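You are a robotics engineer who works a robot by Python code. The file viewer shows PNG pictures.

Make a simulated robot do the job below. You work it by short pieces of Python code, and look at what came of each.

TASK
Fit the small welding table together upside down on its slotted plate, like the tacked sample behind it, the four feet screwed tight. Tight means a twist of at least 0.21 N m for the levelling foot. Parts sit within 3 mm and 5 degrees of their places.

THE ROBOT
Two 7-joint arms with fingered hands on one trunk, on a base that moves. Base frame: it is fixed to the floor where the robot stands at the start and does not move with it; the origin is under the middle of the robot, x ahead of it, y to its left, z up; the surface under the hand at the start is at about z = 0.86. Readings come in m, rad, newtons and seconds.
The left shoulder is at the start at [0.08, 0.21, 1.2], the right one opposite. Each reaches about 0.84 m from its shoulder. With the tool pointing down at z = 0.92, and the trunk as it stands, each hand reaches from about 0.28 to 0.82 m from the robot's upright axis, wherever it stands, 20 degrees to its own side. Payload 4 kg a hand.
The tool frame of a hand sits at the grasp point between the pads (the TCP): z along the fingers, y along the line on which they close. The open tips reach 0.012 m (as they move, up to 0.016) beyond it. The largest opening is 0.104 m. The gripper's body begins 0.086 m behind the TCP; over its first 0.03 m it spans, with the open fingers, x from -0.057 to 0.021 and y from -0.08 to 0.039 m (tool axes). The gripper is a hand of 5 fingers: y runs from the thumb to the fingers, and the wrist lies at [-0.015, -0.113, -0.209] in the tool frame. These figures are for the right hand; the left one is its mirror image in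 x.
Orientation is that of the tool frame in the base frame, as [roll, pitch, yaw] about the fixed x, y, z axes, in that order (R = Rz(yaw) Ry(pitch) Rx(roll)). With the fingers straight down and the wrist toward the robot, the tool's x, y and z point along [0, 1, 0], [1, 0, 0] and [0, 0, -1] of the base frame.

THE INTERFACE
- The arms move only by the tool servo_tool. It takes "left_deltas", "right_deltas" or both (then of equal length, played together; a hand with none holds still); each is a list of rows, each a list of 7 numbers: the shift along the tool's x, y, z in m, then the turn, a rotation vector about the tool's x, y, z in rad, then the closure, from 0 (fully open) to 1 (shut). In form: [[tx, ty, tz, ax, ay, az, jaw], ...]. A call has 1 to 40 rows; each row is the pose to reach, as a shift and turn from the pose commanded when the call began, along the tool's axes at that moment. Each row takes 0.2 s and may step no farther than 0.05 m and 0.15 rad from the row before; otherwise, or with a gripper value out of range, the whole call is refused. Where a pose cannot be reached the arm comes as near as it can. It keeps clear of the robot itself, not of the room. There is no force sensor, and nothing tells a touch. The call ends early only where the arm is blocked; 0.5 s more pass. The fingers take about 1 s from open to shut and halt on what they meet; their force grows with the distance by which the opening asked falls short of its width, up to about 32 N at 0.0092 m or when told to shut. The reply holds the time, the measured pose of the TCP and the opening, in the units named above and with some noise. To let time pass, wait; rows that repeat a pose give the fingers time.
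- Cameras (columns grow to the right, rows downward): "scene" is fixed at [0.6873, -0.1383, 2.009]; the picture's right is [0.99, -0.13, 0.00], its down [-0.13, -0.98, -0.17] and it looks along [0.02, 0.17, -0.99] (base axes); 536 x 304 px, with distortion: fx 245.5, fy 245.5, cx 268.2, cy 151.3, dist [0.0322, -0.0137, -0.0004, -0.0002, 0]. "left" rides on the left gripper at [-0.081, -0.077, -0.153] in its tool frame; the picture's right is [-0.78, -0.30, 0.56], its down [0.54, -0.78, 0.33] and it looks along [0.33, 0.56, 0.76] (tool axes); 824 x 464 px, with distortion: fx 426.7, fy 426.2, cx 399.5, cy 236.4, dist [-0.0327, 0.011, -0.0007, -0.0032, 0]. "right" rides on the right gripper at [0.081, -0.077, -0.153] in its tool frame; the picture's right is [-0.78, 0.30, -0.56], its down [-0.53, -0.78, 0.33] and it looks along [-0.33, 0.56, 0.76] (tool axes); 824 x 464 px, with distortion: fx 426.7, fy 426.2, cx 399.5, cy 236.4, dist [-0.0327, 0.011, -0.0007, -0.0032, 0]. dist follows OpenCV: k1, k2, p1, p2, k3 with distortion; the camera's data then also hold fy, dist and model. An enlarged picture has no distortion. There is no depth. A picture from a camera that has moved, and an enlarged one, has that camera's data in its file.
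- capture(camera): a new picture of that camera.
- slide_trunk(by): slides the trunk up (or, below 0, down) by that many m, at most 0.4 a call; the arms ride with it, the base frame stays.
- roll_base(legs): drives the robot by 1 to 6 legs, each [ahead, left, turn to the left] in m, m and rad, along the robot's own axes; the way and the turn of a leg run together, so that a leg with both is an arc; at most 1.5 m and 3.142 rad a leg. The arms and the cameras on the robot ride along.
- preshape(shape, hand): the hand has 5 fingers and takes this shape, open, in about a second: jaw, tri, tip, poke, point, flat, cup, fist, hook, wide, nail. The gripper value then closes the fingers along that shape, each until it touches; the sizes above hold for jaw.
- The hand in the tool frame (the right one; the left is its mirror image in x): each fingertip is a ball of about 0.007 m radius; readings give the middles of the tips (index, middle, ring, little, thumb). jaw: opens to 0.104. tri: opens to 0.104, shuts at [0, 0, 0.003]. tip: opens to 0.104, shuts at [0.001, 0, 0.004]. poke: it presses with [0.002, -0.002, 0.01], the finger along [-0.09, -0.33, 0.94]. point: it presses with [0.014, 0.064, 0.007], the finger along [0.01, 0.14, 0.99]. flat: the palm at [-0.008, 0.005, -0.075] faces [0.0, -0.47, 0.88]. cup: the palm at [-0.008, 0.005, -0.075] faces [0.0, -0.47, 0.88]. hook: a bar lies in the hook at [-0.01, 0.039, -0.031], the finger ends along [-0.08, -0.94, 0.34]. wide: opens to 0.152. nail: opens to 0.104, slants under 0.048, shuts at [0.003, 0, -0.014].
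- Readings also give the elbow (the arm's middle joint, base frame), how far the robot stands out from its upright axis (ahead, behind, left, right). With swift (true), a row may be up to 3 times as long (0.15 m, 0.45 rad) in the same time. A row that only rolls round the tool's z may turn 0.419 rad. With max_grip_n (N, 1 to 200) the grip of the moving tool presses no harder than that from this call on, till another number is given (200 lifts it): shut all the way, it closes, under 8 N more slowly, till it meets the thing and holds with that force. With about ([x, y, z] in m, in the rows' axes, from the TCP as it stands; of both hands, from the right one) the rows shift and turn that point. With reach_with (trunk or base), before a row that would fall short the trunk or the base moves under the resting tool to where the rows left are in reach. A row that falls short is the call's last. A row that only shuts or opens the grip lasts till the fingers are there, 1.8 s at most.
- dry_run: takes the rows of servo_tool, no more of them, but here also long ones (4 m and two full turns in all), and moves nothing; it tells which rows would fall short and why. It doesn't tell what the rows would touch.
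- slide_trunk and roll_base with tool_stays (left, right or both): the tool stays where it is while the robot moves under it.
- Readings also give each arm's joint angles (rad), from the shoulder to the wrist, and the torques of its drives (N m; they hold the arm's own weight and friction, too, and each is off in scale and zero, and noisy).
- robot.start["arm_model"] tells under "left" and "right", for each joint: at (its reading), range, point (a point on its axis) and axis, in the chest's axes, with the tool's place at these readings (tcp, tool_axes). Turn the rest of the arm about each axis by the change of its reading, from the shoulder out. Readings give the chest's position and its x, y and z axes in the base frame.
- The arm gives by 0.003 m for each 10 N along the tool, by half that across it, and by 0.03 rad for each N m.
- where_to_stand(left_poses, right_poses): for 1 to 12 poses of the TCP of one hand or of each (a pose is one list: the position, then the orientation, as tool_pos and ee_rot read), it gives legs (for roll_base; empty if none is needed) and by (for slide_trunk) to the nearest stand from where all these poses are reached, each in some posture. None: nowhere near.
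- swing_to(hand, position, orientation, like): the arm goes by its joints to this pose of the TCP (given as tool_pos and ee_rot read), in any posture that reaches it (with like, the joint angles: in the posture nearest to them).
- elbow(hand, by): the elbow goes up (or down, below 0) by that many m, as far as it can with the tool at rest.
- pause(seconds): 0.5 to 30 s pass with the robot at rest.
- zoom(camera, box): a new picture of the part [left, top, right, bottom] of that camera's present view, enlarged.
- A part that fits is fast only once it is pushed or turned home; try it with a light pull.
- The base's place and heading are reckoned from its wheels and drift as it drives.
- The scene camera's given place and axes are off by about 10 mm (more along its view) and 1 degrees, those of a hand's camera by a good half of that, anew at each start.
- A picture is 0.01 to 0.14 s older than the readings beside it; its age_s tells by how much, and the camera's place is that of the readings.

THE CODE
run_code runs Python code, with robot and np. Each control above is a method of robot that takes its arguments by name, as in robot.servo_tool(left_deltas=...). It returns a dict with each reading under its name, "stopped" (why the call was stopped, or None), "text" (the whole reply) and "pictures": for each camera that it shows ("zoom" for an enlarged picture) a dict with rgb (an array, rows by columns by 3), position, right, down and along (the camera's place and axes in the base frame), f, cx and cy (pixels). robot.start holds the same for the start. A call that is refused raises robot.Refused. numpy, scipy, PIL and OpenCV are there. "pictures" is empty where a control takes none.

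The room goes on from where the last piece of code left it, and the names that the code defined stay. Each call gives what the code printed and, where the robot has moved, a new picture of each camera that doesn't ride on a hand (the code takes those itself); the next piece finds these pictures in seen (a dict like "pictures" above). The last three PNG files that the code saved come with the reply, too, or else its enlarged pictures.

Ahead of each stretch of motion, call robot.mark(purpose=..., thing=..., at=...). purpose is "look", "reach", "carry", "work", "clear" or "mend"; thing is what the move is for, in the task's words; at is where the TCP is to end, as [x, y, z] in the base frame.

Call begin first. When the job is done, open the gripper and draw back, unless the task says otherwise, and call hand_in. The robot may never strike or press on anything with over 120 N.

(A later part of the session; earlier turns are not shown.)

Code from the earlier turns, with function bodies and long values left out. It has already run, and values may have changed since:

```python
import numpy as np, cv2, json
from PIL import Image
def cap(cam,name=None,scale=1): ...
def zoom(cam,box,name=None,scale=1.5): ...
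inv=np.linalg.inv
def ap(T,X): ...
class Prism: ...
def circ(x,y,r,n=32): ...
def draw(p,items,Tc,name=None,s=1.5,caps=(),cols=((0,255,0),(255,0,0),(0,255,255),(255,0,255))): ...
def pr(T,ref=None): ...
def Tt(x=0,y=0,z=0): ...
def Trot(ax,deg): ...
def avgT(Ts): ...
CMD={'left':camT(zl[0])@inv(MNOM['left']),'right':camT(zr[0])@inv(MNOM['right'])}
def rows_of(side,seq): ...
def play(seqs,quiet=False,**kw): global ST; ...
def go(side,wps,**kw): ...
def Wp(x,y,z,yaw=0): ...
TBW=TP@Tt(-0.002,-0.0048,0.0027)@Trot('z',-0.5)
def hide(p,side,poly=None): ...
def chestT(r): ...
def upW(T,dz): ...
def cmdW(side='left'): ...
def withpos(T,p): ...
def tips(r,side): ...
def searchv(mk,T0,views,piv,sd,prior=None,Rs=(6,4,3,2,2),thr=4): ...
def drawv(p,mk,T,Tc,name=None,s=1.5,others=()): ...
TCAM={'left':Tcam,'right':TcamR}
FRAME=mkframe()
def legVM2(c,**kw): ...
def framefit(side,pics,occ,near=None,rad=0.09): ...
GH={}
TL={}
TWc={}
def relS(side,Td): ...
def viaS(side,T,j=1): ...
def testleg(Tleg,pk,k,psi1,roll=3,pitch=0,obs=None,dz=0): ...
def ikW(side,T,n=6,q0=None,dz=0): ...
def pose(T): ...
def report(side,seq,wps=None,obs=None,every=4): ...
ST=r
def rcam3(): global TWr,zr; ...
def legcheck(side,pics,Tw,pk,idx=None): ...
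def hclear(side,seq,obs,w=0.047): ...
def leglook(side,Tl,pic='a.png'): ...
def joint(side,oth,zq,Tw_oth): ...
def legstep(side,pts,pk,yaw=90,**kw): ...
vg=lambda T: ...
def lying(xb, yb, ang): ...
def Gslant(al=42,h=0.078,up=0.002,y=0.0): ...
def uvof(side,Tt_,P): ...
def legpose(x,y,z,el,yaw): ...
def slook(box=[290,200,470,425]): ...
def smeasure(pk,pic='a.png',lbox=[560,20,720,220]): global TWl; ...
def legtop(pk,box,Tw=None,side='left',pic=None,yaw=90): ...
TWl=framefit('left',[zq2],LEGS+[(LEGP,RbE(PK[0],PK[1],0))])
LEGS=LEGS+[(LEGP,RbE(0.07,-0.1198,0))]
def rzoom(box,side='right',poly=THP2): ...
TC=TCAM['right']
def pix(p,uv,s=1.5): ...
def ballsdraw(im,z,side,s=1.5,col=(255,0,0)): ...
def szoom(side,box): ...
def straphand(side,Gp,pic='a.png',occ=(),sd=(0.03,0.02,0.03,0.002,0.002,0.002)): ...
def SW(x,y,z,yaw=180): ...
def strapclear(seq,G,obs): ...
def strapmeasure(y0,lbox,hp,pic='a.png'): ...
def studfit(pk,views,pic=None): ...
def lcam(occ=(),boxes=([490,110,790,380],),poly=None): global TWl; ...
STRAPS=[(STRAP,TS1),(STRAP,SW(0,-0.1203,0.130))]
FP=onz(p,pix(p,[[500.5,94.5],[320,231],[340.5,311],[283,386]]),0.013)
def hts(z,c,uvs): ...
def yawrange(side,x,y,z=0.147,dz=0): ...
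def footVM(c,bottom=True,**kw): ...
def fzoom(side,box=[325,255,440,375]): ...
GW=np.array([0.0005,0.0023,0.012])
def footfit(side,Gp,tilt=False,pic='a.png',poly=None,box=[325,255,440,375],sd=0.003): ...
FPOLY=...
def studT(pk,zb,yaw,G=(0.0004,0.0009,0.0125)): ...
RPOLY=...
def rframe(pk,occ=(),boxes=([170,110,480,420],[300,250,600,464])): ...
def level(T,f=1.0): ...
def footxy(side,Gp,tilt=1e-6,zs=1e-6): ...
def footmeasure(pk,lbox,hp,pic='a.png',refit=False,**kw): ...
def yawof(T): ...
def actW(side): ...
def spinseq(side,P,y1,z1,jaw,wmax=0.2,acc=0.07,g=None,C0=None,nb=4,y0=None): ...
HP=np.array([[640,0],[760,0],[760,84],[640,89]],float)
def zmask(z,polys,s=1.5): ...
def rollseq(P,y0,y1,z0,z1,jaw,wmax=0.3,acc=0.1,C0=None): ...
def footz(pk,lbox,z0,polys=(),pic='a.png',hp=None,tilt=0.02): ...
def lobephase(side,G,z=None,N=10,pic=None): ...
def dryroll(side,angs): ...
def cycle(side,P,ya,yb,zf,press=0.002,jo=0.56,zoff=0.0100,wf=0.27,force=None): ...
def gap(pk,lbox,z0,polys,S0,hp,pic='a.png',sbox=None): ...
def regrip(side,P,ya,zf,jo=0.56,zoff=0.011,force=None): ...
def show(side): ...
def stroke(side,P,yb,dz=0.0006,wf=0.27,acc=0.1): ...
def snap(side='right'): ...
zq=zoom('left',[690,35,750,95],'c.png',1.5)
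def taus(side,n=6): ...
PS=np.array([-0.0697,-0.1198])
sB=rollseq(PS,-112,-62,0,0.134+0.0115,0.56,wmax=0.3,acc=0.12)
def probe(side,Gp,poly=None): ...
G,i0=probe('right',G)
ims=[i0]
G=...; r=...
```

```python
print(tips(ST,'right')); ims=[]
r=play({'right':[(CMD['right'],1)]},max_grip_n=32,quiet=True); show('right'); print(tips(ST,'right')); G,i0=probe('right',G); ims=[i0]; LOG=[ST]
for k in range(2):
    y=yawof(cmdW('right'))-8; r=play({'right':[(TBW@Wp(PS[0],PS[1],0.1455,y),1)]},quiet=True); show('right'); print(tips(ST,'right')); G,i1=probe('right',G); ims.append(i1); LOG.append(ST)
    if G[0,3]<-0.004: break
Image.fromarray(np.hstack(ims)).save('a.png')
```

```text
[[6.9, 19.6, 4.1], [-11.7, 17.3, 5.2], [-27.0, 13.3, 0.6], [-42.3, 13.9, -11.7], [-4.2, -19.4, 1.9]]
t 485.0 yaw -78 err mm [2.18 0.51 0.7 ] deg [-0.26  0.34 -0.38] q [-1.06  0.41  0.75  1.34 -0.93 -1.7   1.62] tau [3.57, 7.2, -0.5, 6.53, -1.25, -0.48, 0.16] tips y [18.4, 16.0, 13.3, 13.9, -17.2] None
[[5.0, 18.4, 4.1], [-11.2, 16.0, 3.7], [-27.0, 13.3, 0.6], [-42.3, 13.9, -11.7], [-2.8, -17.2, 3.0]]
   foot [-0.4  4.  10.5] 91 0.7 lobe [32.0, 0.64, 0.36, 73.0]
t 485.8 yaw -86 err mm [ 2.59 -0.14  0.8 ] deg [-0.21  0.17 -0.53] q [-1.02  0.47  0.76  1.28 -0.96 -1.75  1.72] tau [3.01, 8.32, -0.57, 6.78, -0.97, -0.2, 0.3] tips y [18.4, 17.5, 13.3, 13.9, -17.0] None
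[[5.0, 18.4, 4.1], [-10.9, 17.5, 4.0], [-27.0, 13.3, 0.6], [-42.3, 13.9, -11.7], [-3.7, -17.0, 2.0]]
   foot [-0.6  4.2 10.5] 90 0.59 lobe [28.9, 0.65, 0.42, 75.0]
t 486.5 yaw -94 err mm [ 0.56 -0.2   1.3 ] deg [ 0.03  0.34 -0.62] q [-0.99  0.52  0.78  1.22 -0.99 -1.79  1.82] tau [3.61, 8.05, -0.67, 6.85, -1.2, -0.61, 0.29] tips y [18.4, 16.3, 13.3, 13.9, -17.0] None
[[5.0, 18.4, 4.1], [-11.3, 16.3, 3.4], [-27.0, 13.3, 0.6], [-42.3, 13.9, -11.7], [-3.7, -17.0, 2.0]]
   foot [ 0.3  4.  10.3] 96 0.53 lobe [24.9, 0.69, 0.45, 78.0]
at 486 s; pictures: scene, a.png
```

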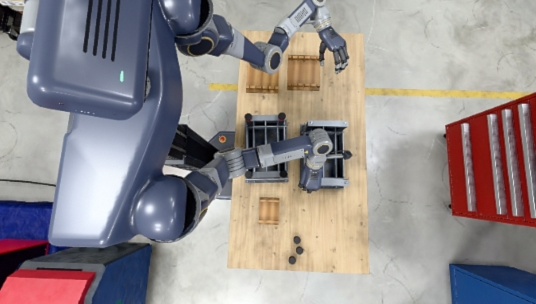

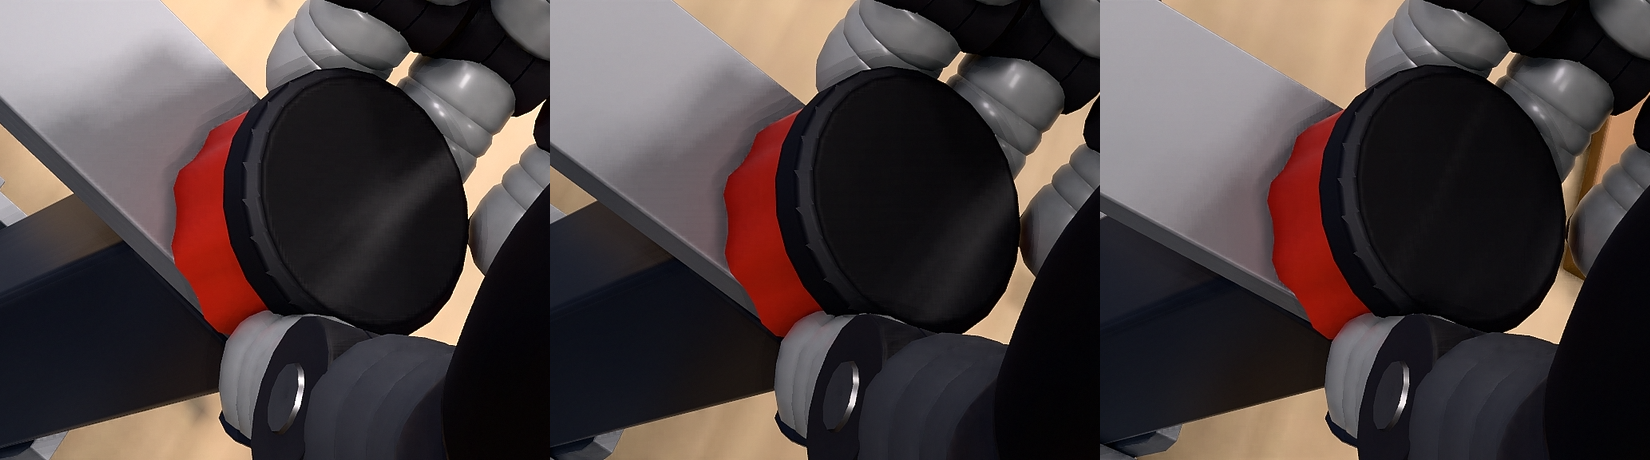

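```python
robot.mark(purpose='clear',thing='levelling foot',at=[float(x) for x in upW(CMD['right'],0.04)[:3,3]])
r=play({'right':[(CMD['right'],0.56)]},quiet=True); show('right'); G,i1=probe('right',G)
yA=60; k=1
wR=[(upW(CMD['right'],0.035),0.58),(TBW@Wp(-0.08,-0.22,0.175,-35),0.58),(TBW@Wp(FP[k,0]+0.005,FP[k,1]+0.03,0.11,yA-12),0.58),(TBW@Wp(FP[k,0],FP[k,1],0.05,yA),0.58)]
sR=go('right',wR,v=0.04,w=0.145,acc=0.014,blend=0.04,vend=0.009)
txt=robot.dry_run(right_deltas=rows_of('right',sR))['text']; print(len(sR),txt[:200]); print([np.round((inv(TBW)@T)[:3,3],3).tolist() for T,j in sR])
assert txt.startswith('every')
robot.mark(purpose='reach',thing='levelling foot',at=[float(x) for x in (TBW@Wp(FP[k,0],FP[k,1],0.006,yA))[:3,3]])
r=play({'right':sR})
Gp=inv(cmdW('right'))@Tt(FP[k,0],FP[k,1],-0.006)
G=footfit('right',Gp,box=[300,275,415,380],poly=np.array([[345,352],[380,346],[430,350],[440,430],[345,420]],float),sd=0.004)
lcam(); zq=zoom('left',[690,35,750,95],'c.png',1.5); zq=zoom('left',[545,30,790,200]); draw(zq,[(FRAME,np.eye(4))]+LEGS+STRAPS,TWl,'b.png',1.5);
```

```text
t 487.6 yaw -94 err mm [ 1.07 -0.64  0.1 ] deg [ 0.26  0.17 -0.05] q [-0.99  0.53  0.79  1.22 -0.99 -1.8   1.83] tau [2.65, 9.1, -1.16, 5.76, -0.67, -0.35, -0.06] tips y [29.6, 29.8, 29.8, 31.0, -31.7] None
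   foot [ 1.1  1.8 10.5] 88 0.47 lobe [21.9, 0.55, 0.07, 83.0]
24 every row is in reach
right fingertips at the last pose, as now bent (base frame): [[0.784, -0.35, 0.913], [0.797, -0.361, 0.913], [0.809, -0.371, 0.917], [0.822, -0.38, 0.929], [0.749, -0.401, 0.913]
[[-0.07, -0.12, 0.154], [-0.07, -0.121, 0.173], [-0.071, -0.13, 0.18], [-0.072, -0.144, 0.179], [-0.074, -0.157, 0.178], [-0.075, -0.171, 0.178], [-0.076, -0.184, 0.177], [-0.078, -0.197, 0.176], [-0.079, -0.211, 0.175], [-0.081, -0.224, 0.172], [-0.083, -0.236, 0.167], [-0.085, -0.249, 0.161], [-0.087, -0.261, 0.154], [-0.09, -0.273, 0.148], [-0.092, -0.285, 0.142], [-0.094, -0.298, 0.136], [-0.096, -0.31, 0.129], [-0.099, -0.322, 0.123], [-0.101, -0.334, 0.117], [-0.103, -0.347, 0.106], [-0.105, -0.36, 0.086], [-0.107, -0.37, 0.067], [-0.108, -0.376, 0.055], [-0.108, -0.378, 0.05]]
t 493.4 right rows 24 err mm [-1.11  1.89 -0.1 ] deg [-0.15  0.06  0.23] open 0.0428 elbowW [-0.422 -0.404  0.367] q [-1.714, -0.726, 1.637, 0.944, 1.525, -1.129, -1.688] chest 1.4593
foot in hand mm [ 1.82  2.69 54.26] deg [-180.    0.  150.] 110 90 0.38 [0.   0.   0.   0.04 0.02 0.08]
frame mm [ 1.11  2.75 -0.45] deg [ 0.36 -0.11  0.41] 3464 3207 0.4 [0.15 0.2  0.08 0.02 0.05 0.03]
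at 493 s; pictures: scene, a.png, c.png, b.png
```

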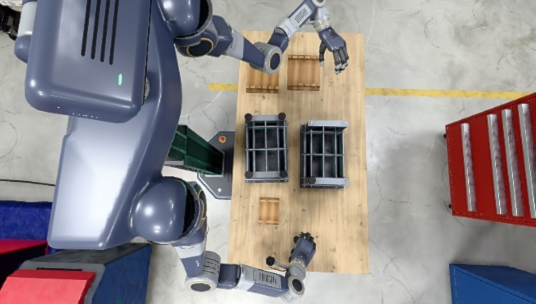

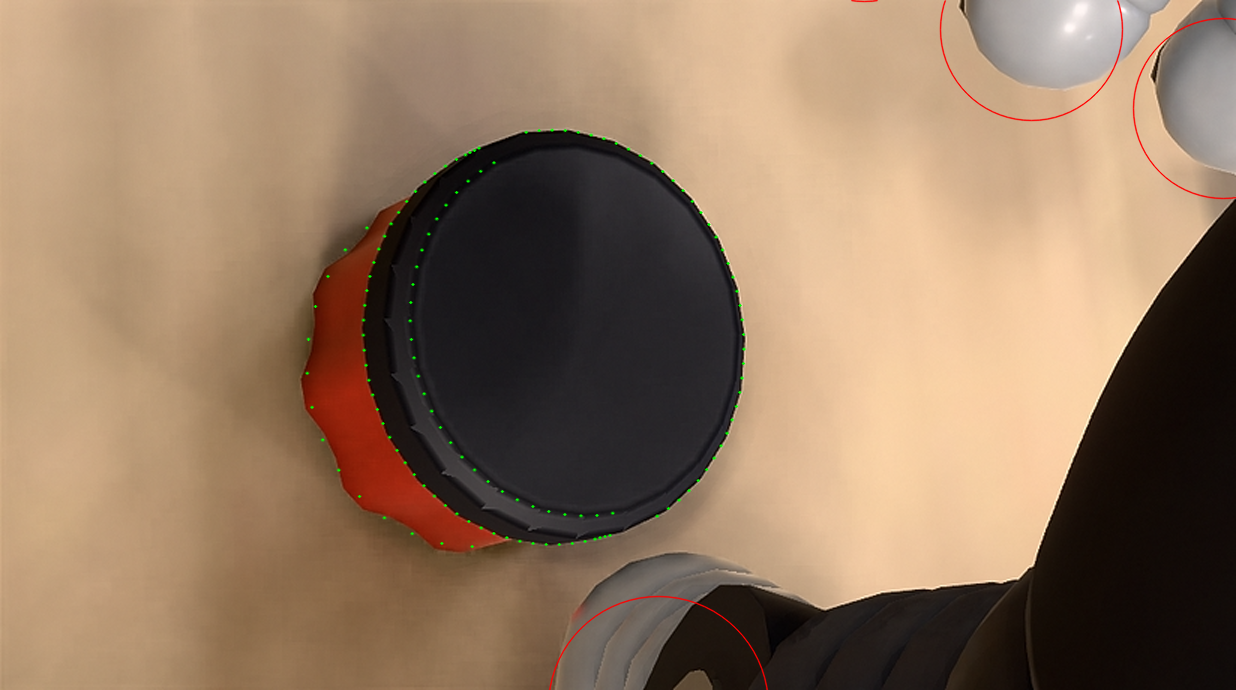

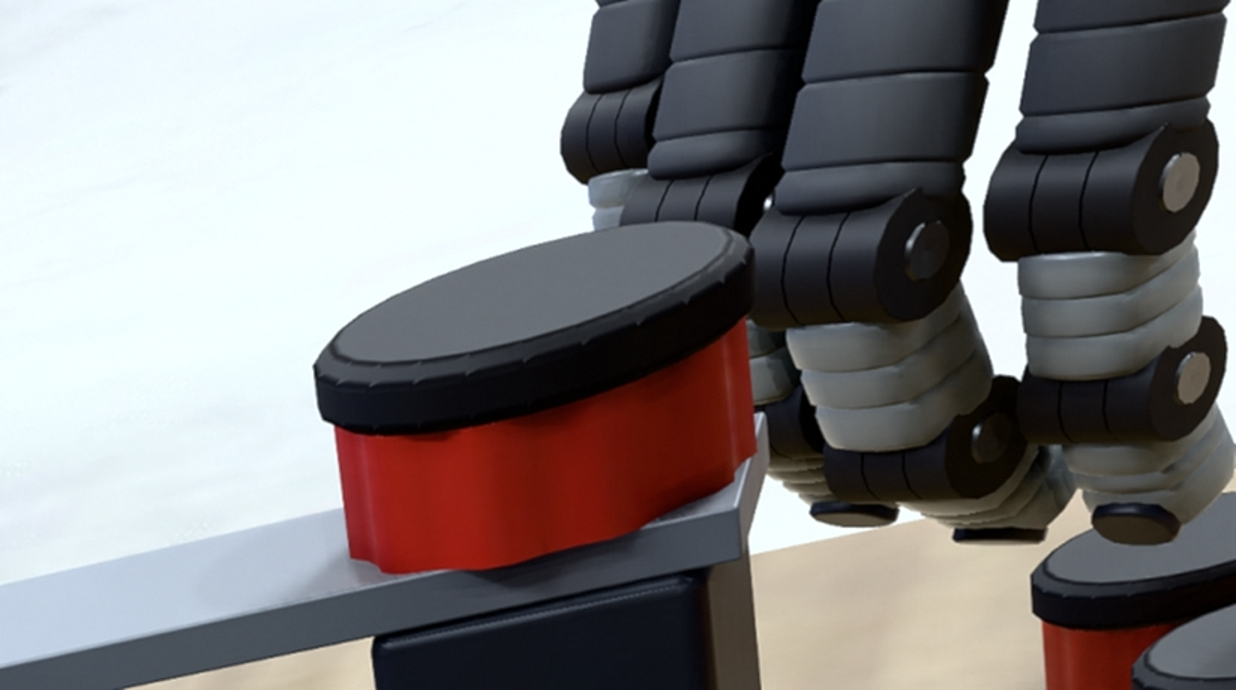

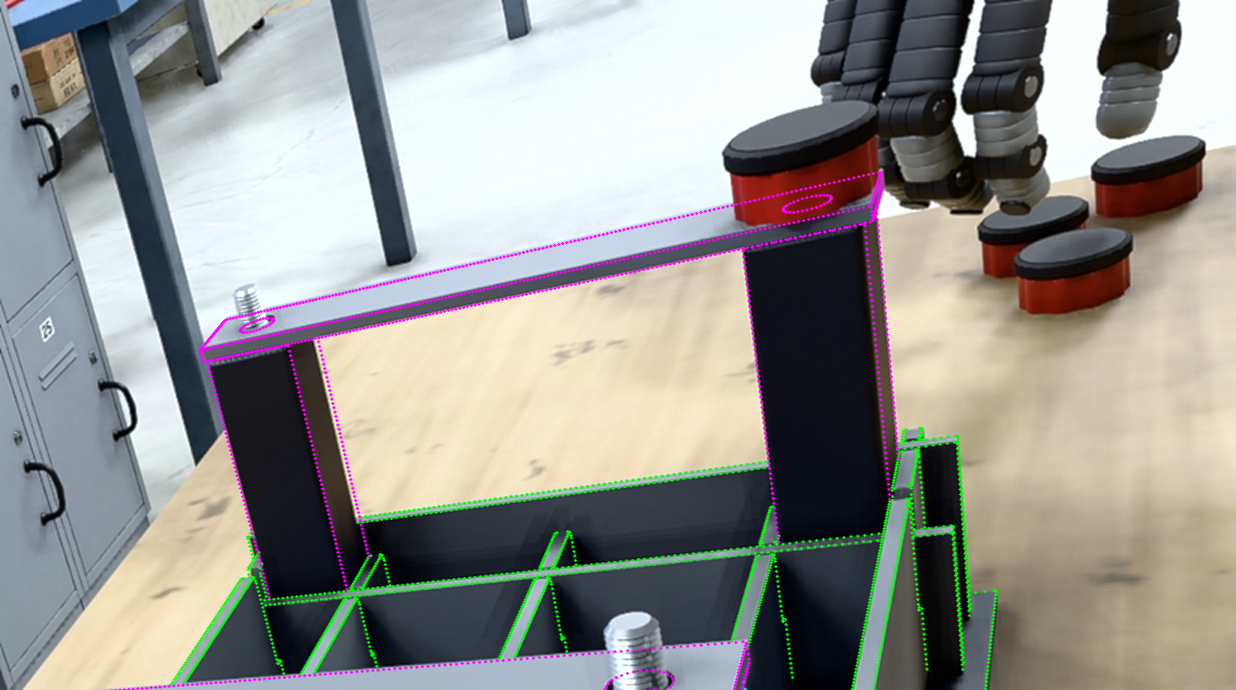

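```python
OPOLY=np.array([[345,352],[380,346],[430,350],[440,430],[345,420]],float)
def footpick(side,G,force=12):
    d=G[:3,3]-GW; Tg=CMD[side]@Tt(*d); sq=go(side,[(Tg,0.58)],v=0.018,acc=0.008,vend=0.005)
    txt=robot.dry_run(**{side+'_deltas':rows_of(side,sq)})['text']; assert txt.startswith('every'),txt
    r=play({side:sq})
    G=footfit(side,Tt(*(-d))@G,poly=OPOLY,pic='b.png'); e=G[:3,3]-GW; print('off',np.round(e*1e3,1))
    assert np.abs(e[:2]).max()<0.003 and abs(e[2])<0.0025
    play({side:[(CMD[side],1)]},max_grip_n=force,quiet=True); print(tips(ST,side))
    play({side:go(side,[(upW(CMD[side],0.03),1)],v=0.014,acc=0.007)},quiet=True); show(side)
    return footfit(side,Tt(0,-0.0005,0)@G,tilt=True,poly=FPOLY,sd=0.002)
G=footpick('right',G); GH['right']=G
PD=np.array([0.07,-0.12]); Tch=chestT(ST)
def dryseq(side,seq,rolls):
    rows=rows_of(side,seq); T0=inv(CMD[side]); 
    d=robot.dry_run(**{side+'_deltas':rows_of(side,seq+rolls)}); return d['text'].split(side+' fingertips')[0][:400]
for y0 in (80,90):
    wR=[(TBW@Wp(-0.03,-0.29,0.15,(yA+y0)/2),1),(studT(PD+[-0.008,-0.03],0.165,y0),1),(studT(PD,0.155,y0),1)]
    sR=go('right',wR,v=0.035,acc=0.012,blend=0.04,vend=0.007)
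    print(y0,len(sR),dryseq('right',sR,[(studT(PD,0.14,y),1) for y in np.arange(y0,-101,-10)]))
```

```text
t 494.9 right rows 6 err mm [-1.12  0.4   1.74] deg [-0.15  0.06  0.23] open 0.0428 elbowW [-0.406 -0.393  0.36 ] q [-1.82, -0.689, 1.686, 0.752, 1.58, -1.075, -1.829] chest 1.4593
foot in hand mm [-0.21  2.41 12.58] deg [-180.    0.  150.] 106 96 0.44 [0.   0.   0.   0.06 0.02 0.08]
off [-0.7  0.1  0.6]
[[5.4, 19.3, 4.6], [-10.7, 18.3, 3.8], [-26.7, 11.3, 0.3], [-43.0, 14.2, -11.4], [0.1, -20.2, 3.5]]
t 497.4 yaw 60 err mm [0.19 0.86 0.84] deg [-0.09  0.    0.23] q [-1.73 -0.71  1.64  0.9   1.53 -1.11 -1.72] tau [2.8, -11.61, 3.68, 4.84, 1.12, -0.4, -0.07] tips y [19.3, 18.3, 11.3, 14.2, -18.6] None
foot in hand mm [-0.18  2.67 11.36] deg [177.97   0.73 149.99] 103 95 0.36 [1.65 1.36 0.02 0.08 0.04 0.09]
80 15 right hand would fall short: row 5, 6, 7, 8, 9, 10, 11, 12, 13, 14, 15, 16, 17, 18, 19, 20, 21, 22, 23, 24, 25, 26, 27, 28, 29, 30, 31, 32, 33, 34 (row 5: joint 1 at its end (1 is at the shoulder); short by 0.025 m and 0.035 rad; another posture of the arm reaches the last pose; with reach_with the robot looks for a place from which the rows are in reach)

90 15 right hand would fall short: row 4, 5, 6, 7, 8, 9, 10, 11, 12, 13, 14, 15, 16, 17, 18, 19, 20, 21, 22, 23, 24, 25, 26, 27, 28, 29, 30, 31, 32, 33, 34, 35 (row 4: joint 1 at its end (1 is at the shoulder); short by 0.006 m and 0.017 rad; another posture of the arm reaches the last pose; with reach_with the robot looks for a place from which the rows are in reach)
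at 497 s; pictures: scene, b.png, a.png
```

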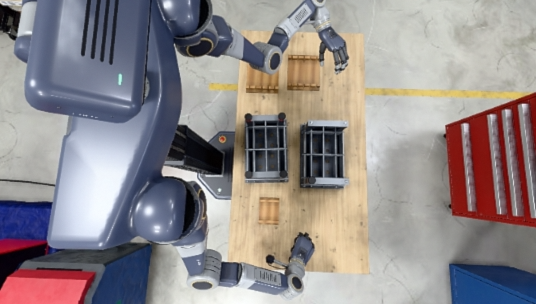

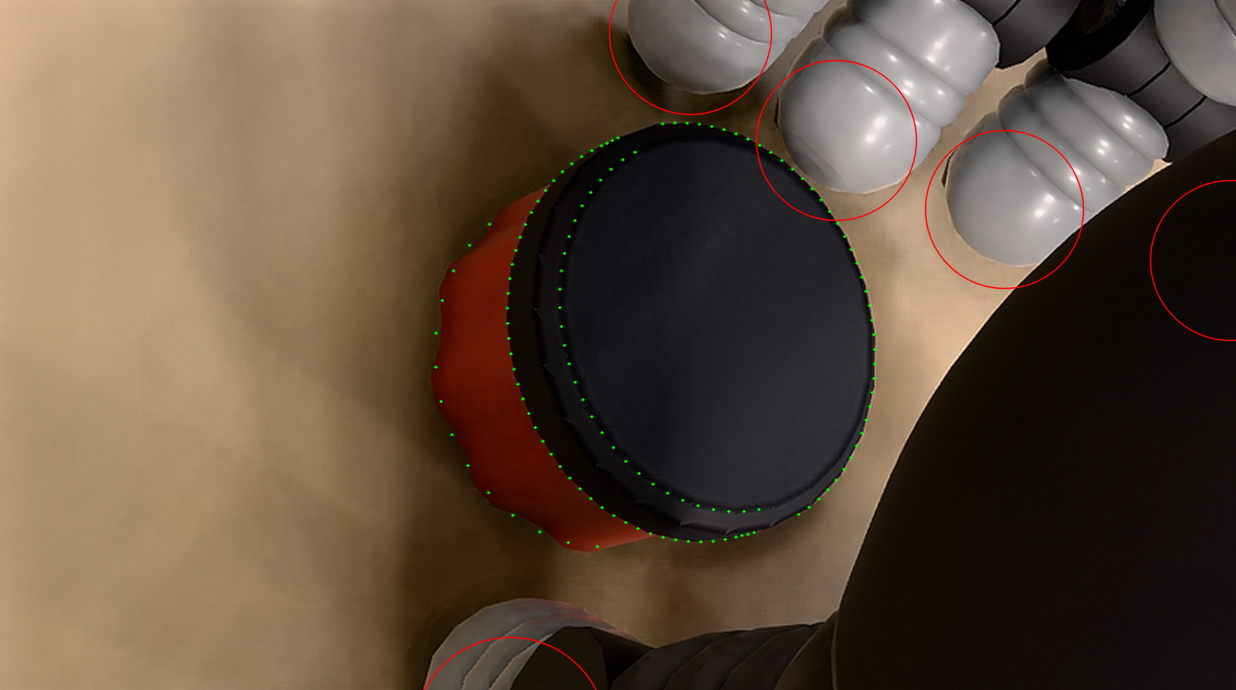

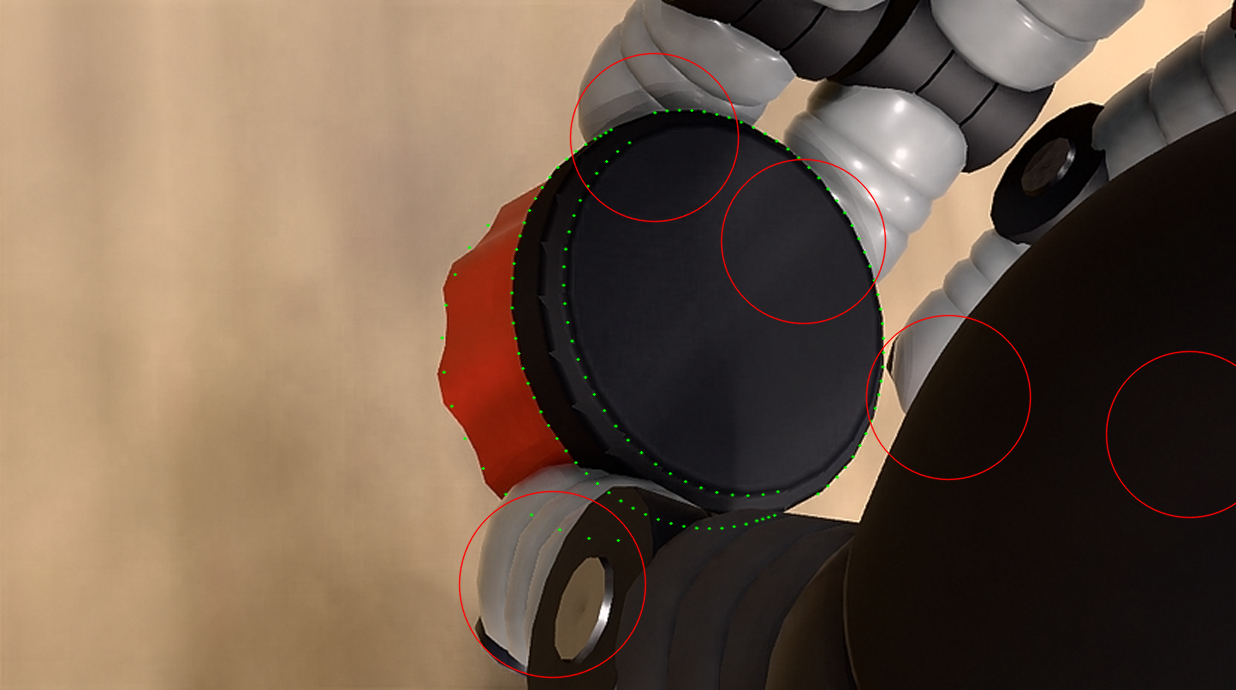

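```python
y0=85
for via in [[(-0.11,-0.3,0.15,50),(-0.08,-0.2,0.19,45)],[(-0.12,-0.3,0.15,40),(-0.08,-0.21,0.185,30)],[(-0.11,-0.3,0.15,30),(-0.06,-0.22,0.18,10)],[(-0.13,-0.28,0.16,45),(-0.11,-0.2,0.19,45)],[(-0.10,-0.28,0.15,20),(-0.04,-0.2,0.18,0)],[(-0.15,-0.3,0.15,40),(-0.10,-0.22,0.19,30)]]:
    wR=[(TBW@Wp(*v),1) for v in via]+[(studT(PD+[-0.015,-0.025],0.17,y0-10),1),(studT(PD,0.155,y0),1)]
    sR=go('right',wR,v=0.035,w=0.14,acc=0.012,blend=0.04,vend=0.007)
    print(via,len(sR),dryseq('right',sR,[(studT(PD,0.14,y),1) for y in np.arange(y0,-96,-20)])[:260])
```

```text
[(-0.11, -0.3, 0.15, 50), (-0.08, -0.2, 0.19, 45)] 17 right hand would fall short: row 10, 11, 12, 13, 14, 15, 16, 17, 18, 19, 20, 21, 22, 23, 24, 25, 26, 27 (row 10: joint 1 at its end (1 is at the shoulder); short by 0.014 m and 0.052 rad; another posture of the arm reaches the last pose; with reach_with the ro
[(-0.12, -0.3, 0.15, 40), (-0.08, -0.21, 0.185, 30)] 18 right hand would fall short: row 11, 12, 13, 14, 15, 16, 17, 18, 19, 20, 21, 22, 23, 24, 25, 26, 27, 28 (row 11: joint 1 at its end (1 is at the shoulder); short by 0.028 m and 0.14 rad; another posture of the arm reaches the last pose; with reach_with the rob
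[(-0.11, -0.3, 0.15, 30), (-0.06, -0.22, 0.18, 10)] 20 every row is in reach

[(-0.13, -0.28, 0.16, 45), (-0.11, -0.2, 0.19, 45)] 18 right hand would fall short: row 11, 12, 13, 14, 15, 16, 17, 18, 19, 20, 21, 22, 23, 24, 25, 26, 27, 28 (row 11: joint 1 at its end (1 is at the shoulder); short by 0.021 m and 0.07 rad; another posture of the arm reaches the last pose; with reach_with the rob
[(-0.1, -0.28, 0.15, 20), (-0.04, -0.2, 0.18, 0)] 23 every row is in reach

[(-0.15, -0.3, 0.15, 40), (-0.1, -0.22, 0.19, 30)] 18 every row is in reach
at 497 s; pictures: scene
```

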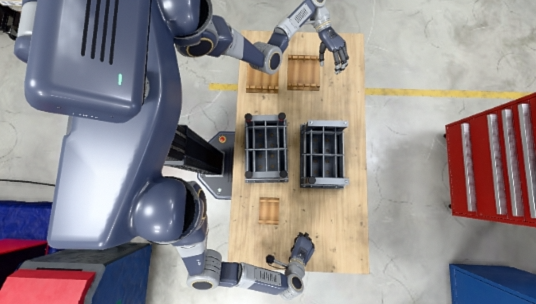

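```python
Fo=Tt(0.001,0.0008,-0.0008)@Trot('z',0.6)
via=[(-0.125,-0.3,0.15,32),(-0.075,-0.22,0.182,14)]
wR=[(TBW@Wp(*v),1) for v in via]+[(studT(PD+[-0.015,-0.03],0.168,y0-10,G=G[:3,3]),1),(studT(PD,0.1545,y0,G=G[:3,3]),1)]
sR=go('right',wR,v=0.035,w=0.14,acc=0.012,blend=0.04,vend=0.007)
txt=dryseq('right',sR,[(studT(PD,0.14,y),1) for y in np.arange(y0,-96,-20)]); print(len(sR),txt); assert txt.startswith('every')
print([np.round(ap(inv(TBW)@T,[0,0,0.014]),3).tolist() for T,j in sR])
robot.mark(purpose='carry',thing='levelling foot',at=[float(x) for x in studT(PD,0.14,y0)[:3,3]])
r=play({'right':sR}); show('right')
G2=footfit('right',G,tilt=True,poly=FPOLY,sd=0.002); pR=cap('right','b.png',1.5); zq=zoom('left',[550,55,620,125],'c.png')
```

```text
20 every row is in reach

[[-0.11, -0.373, 0.029], [-0.112, -0.363, 0.045], [-0.116, -0.346, 0.069], [-0.12, -0.327, 0.097], [-0.121, -0.307, 0.123], [-0.113, -0.283, 0.141], [-0.098, -0.257, 0.153], [-0.081, -0.232, 0.162], [-0.064, -0.216, 0.167], [-0.048, -0.206, 0.167], [-0.031, -0.197, 0.167], [-0.015, -0.188, 0.166], [0.002, -0.18, 0.166], [0.018, -0.171, 0.166], [0.035, -0.162, 0.165], [0.05, -0.154, 0.164], [0.06, -0.143, 0.161], [0.067, -0.131, 0.156], [0.07, -0.124, 0.152], [0.072, -0.121, 0.151]]
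t 502.8 right rows 20 err mm [-1.69 -0.16 -0.04] deg [ 0.21 -0.11  0.1 ] open 0.021 elbowW [-0.212 -0.152  0.399] q [-0.175, 0.906, 0.733, 0.67, 0.075, -1.573, -1.782] chest 1.4593
t 502.8 yaw 86 err mm [-1.69 -0.16 -0.04] deg [ 0.21 -0.11  0.1 ] q [-0.18  0.91  0.73  0.67  0.08 -1.57 -1.78] tau [2.72, 14.33, -0.3, 5.76, 1.06, -0.35, -0.05] tips y [19.2, 17.1, 11.3, 14.2, -18.9] None
foot in hand mm [-0.01  2.57 11.44] deg [178.65   1.16 149.97] 107 95 0.47 [2.4  2.2  0.02 0.13 0.06 0.14]
at 503 s; pictures: scene, a.png, b.png, c.png
```

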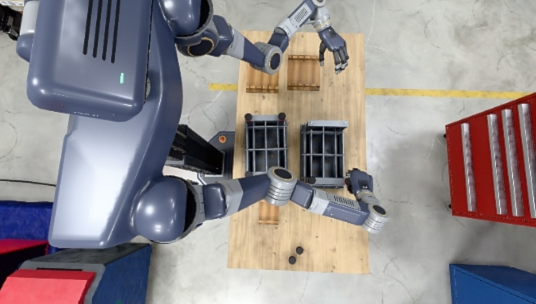

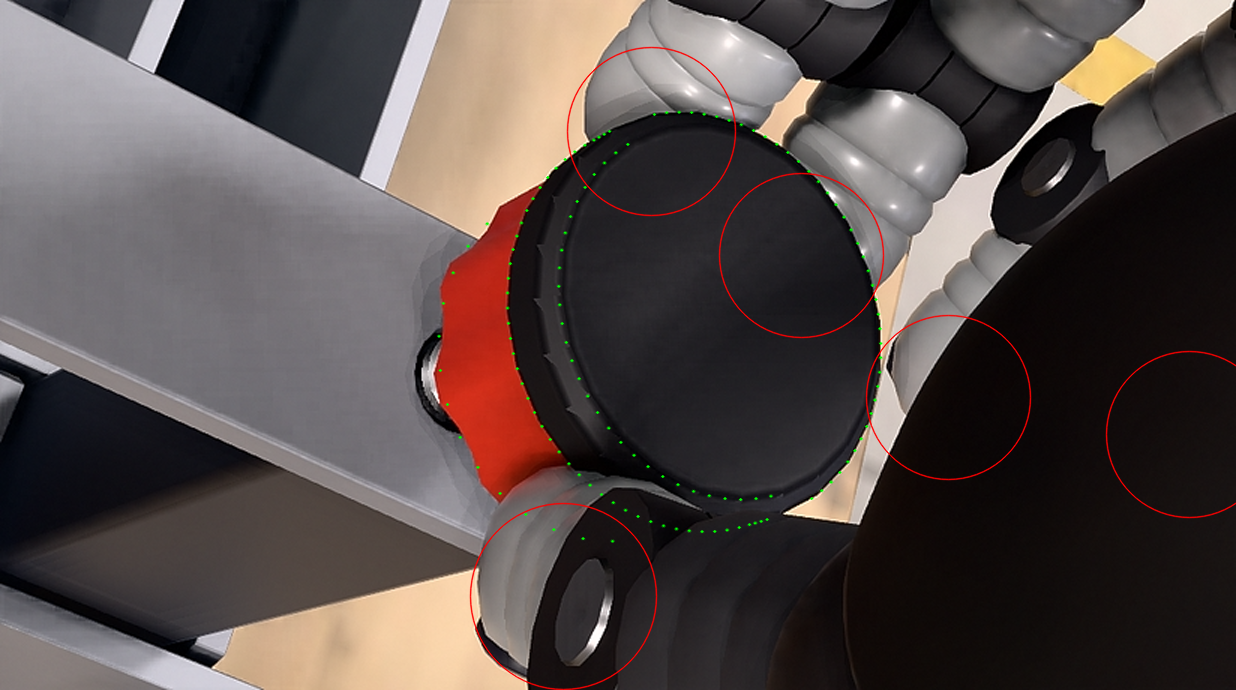

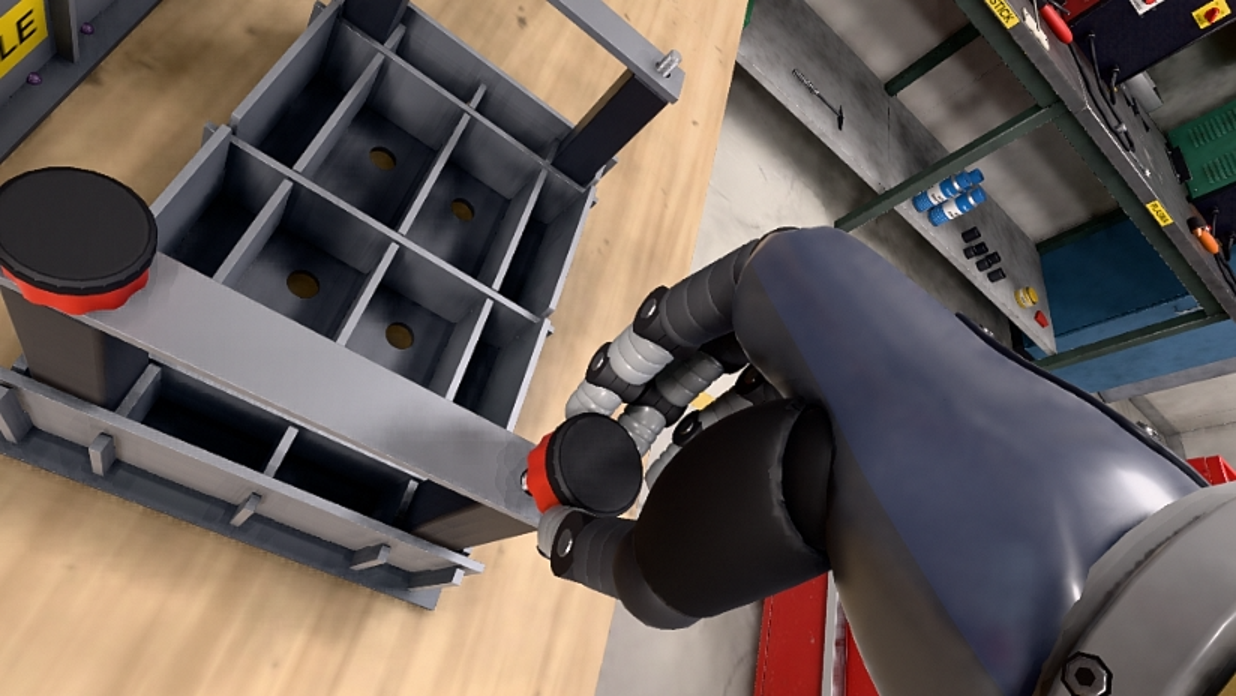

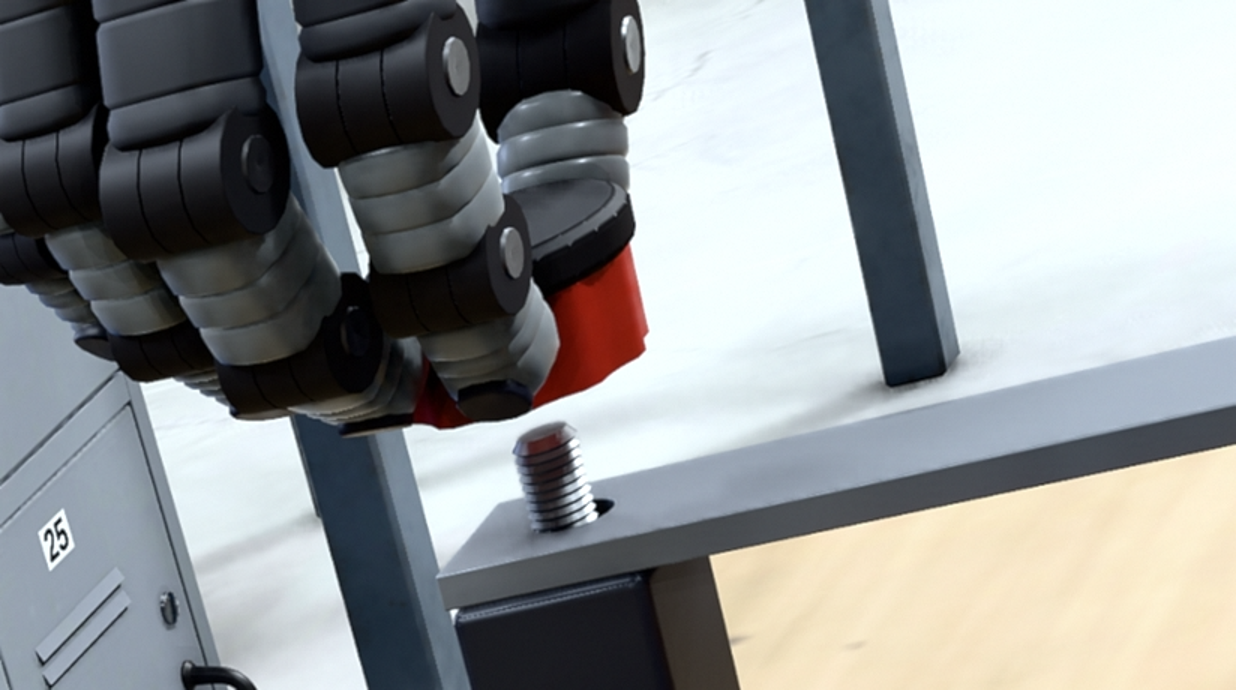

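```python
FOOTP=Prism([circ(0,0,16)],0,19); FEET=[(FOOTP,Tt(-0.07,-0.12,0.134))]
GH['right']=G2
def rframe(pk,occ=(),boxes=([170,110,480,420],[300,250,600,464])):
    zs=[hide(zoom('right',b),'right',RPOLY) for b in boxes]
    TWc['right']=framefit('right',zs,LEGS+STRAPS+FEET+list(occ),np.array(pk),0.22); return zs
RB=([0,20,420,270],[0,200,420,440])
zs=rframe(PD,boxes=RB); Tw=TWc['right']
HP=np.array([[500,0],[600,0],[600,100],[500,105]],float); lcam(poly=HP,occ=FEET)
z1=hide(zoom('right',[255,275,385,385]),'right',np.array([[350,290],[460,250],[460,430],[352,400],[352,345]],float))
zq=hide(zoom('left',[555,85,645,185]),'left',np.array([[500,0],[600,0],[600,93],[500,100]],float))
oc=[(FRAME,np.eye(4))]+STRAPS
TLd=studfit(PD,[dict(pics=[zq],T=TWl,occ=oc),dict(pics=[z1],T=Tw,occ=oc)])
a=drawv(zq,legVM2,TLd,TWl,None,1.0,others=STRAPS); b=drawv(z1,legVM2,TLd,Tw,None,1.0,others=STRAPS); Image.fromarray(np.hstack([a,b])).save('b.png')
zq=zmask(zoom('left',[550,55,620,125]),[[(0,0),(650,0),(650,170),(540,185),(535,280),(565,340),(540,420),(460,430),(410,340),(410,440),(0,440)],[(505,415),(600,415),(600,540),(505,540)]])
T0=Tw@inv(TC)@G2; print('own',pr(T0)); z1=hide(fzoom('right'),'right',FPOLY)
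T,info=searchv(footVM,T0,[dict(pics=[zq],T=TWl),dict(pics=[z1],T=Tw)],[0,0,0.01],(0.005,0.005,1e-6,0.001,0.001,0.001),prior=np.array([0.01,0.01,1e-6,1,1,1]),Rs=(8,5,3,2)); print('joint',pr(T),info)
a=drawv(z1,footVM,T,Tw,None,1.0); b=draw(zq,[(footVM((inv(x)@TWl)[:3,3]),x) for x in (T,T0)],TWl,None,1.0); Image.fromarray(np.hstack([a,b])).save('a.png')
```

```text
frame mm [ 1.18  1.73 -0.59] deg [0.44 0.39 0.6 ] 2685 2282 0.57 [0.33 0.7  0.18 0.03 0.02 0.04]
frame mm [ 1.05  3.31 -0.58] deg [ 0.37 -0.12  0.46] 3415 3171 0.42 [0.15 0.21 0.09 0.02 0.05 0.03]
leg mm [  70.15 -119.5     0.14] deg [-0.11  0.59 92.5 ] 225 209 0.2 stud top [  69.79 -118.    147.13]
own mm [  71.   -120.42  154.93] deg [-2.13 -1.28 24.84]
joint mm [  71.4  -120.19  154.47] deg [-2.45 -1.66 24.85] {'n': 140, 'inl': 114, 'sg': 0.51, 'sd': array([2.53, 1.36, 0.01, 0.04, 0.05, 0.04])}
at 503 s; pictures: b.png, a.png
```

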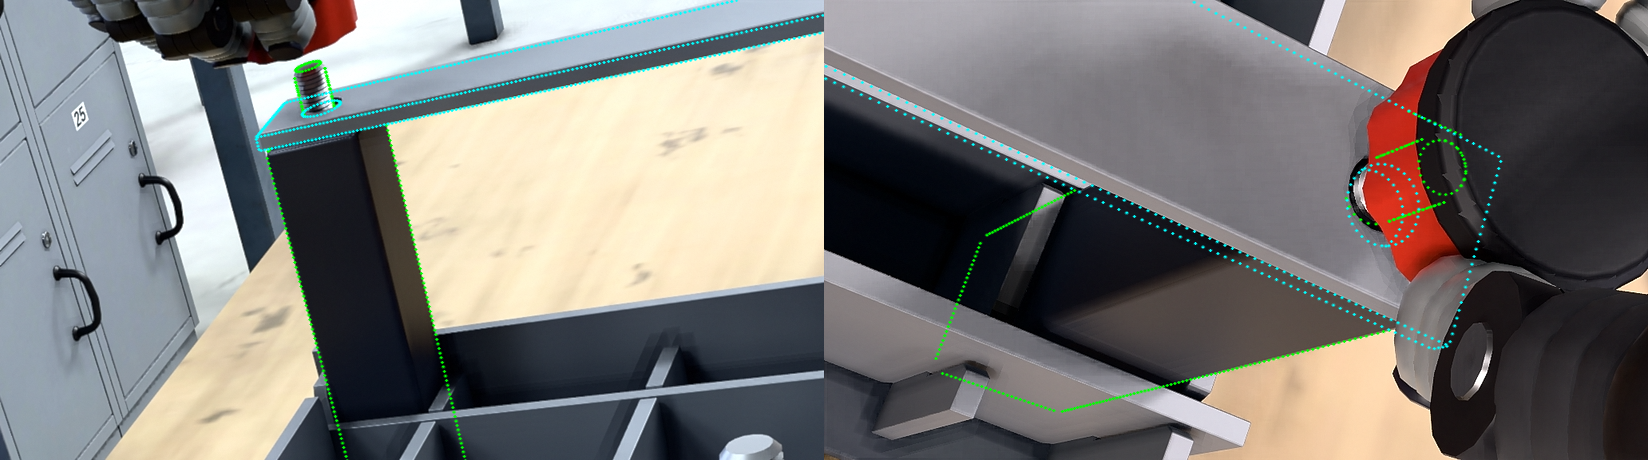

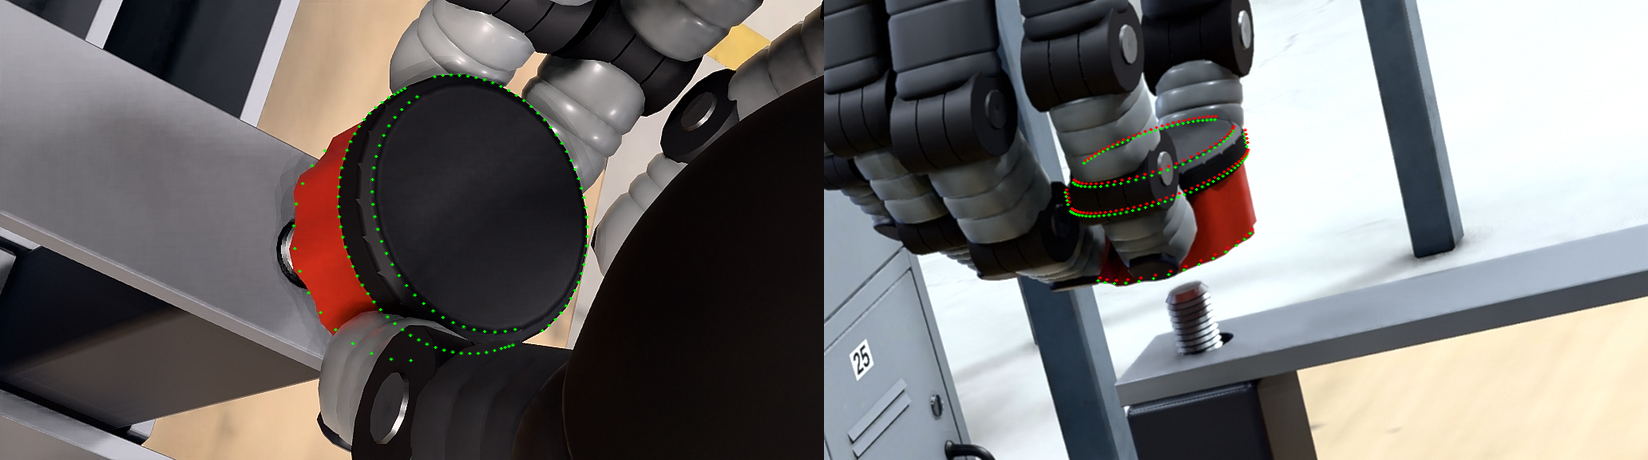

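```python
TL['right']=avgT([T,T0]); GH['right']=TC@inv(Tw)@TL['right']
SD=np.array([0.0699,-0.1182])
Td=withpos(level(TL['right'],0.75),[SD[0],SD[1],0.1495])
r=play({'right':go('right',[(relS('right',Td),1)],v=0.004,w=0.03,acc=0.003)})
zs=rframe(PD,boxes=RB); Tw=TWc['right']; lcam(poly=HP,occ=FEET)
draw(zs[1],[(FRAME,np.eye(4))]+LEGS+STRAPS,Tw,'c.png',1.5)
z1=hide(zoom('right',[255,275,385,385]),'right',np.array([[347,290],[460,250],[460,430],[352,400],[347,345]],float))
zq=hide(zoom('left',[555,85,645,185]),'left',np.array([[500,0],[600,0],[600,98],[500,105]],float))
TLd=studfit(PD,[dict(pics=[zq],T=TWl,occ=oc),dict(pics=[z1],T=Tw,occ=oc)])
a=drawv(zq,legVM2,TLd,TWl,None,1.0,others=STRAPS); b=drawv(z1,legVM2,TLd,Tw,None,1.0,others=STRAPS); Image.fromarray(np.hstack([a,b])).save('b.png')
T=Tw@inv(TC)@GH['right']; TL['right']=T; print('foot',pr(T)); z1=fzoom('right'); zq=zoom('left',[550,55,620,125])
Image.fromarray(np.hstack([drawv(z1,footVM,T,Tw,None,1.0),drawv(zq,footVM,T,TWl,None,1.0)])).save('a.png')
```

```text
t 503.6 right rows 3 err mm [-1.91  0.52  0.9 ] deg [-0.08 -0.04  0.07] open 0.021 elbowW [-0.207 -0.157  0.401] q [-0.143, 0.929, 0.735, 0.595, 0.073, -1.559, -1.782] chest 1.4593
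frame mm [-0.73  2.96  0.62] deg [0.68 0.43 0.69] 2679 2285 0.58 [0.34 0.74 0.19 0.03 0.02 0.04]
frame mm [ 0.99  3.37 -0.51] deg [ 0.38 -0.11  0.46] 3399 3165 0.41 [0.15 0.21 0.09 0.02 0.05 0.03]
leg mm [  70.14 -119.52    0.15] deg [-0.1   0.61 92.56] 189 174 0.26 stud top [  69.8  -117.98  147.14]
foot mm [  70.52 -119.54  149.14] deg [-0.62 -0.46 24.8 ]
at 504 s; pictures: scene, c.png, b.png, a.png
```

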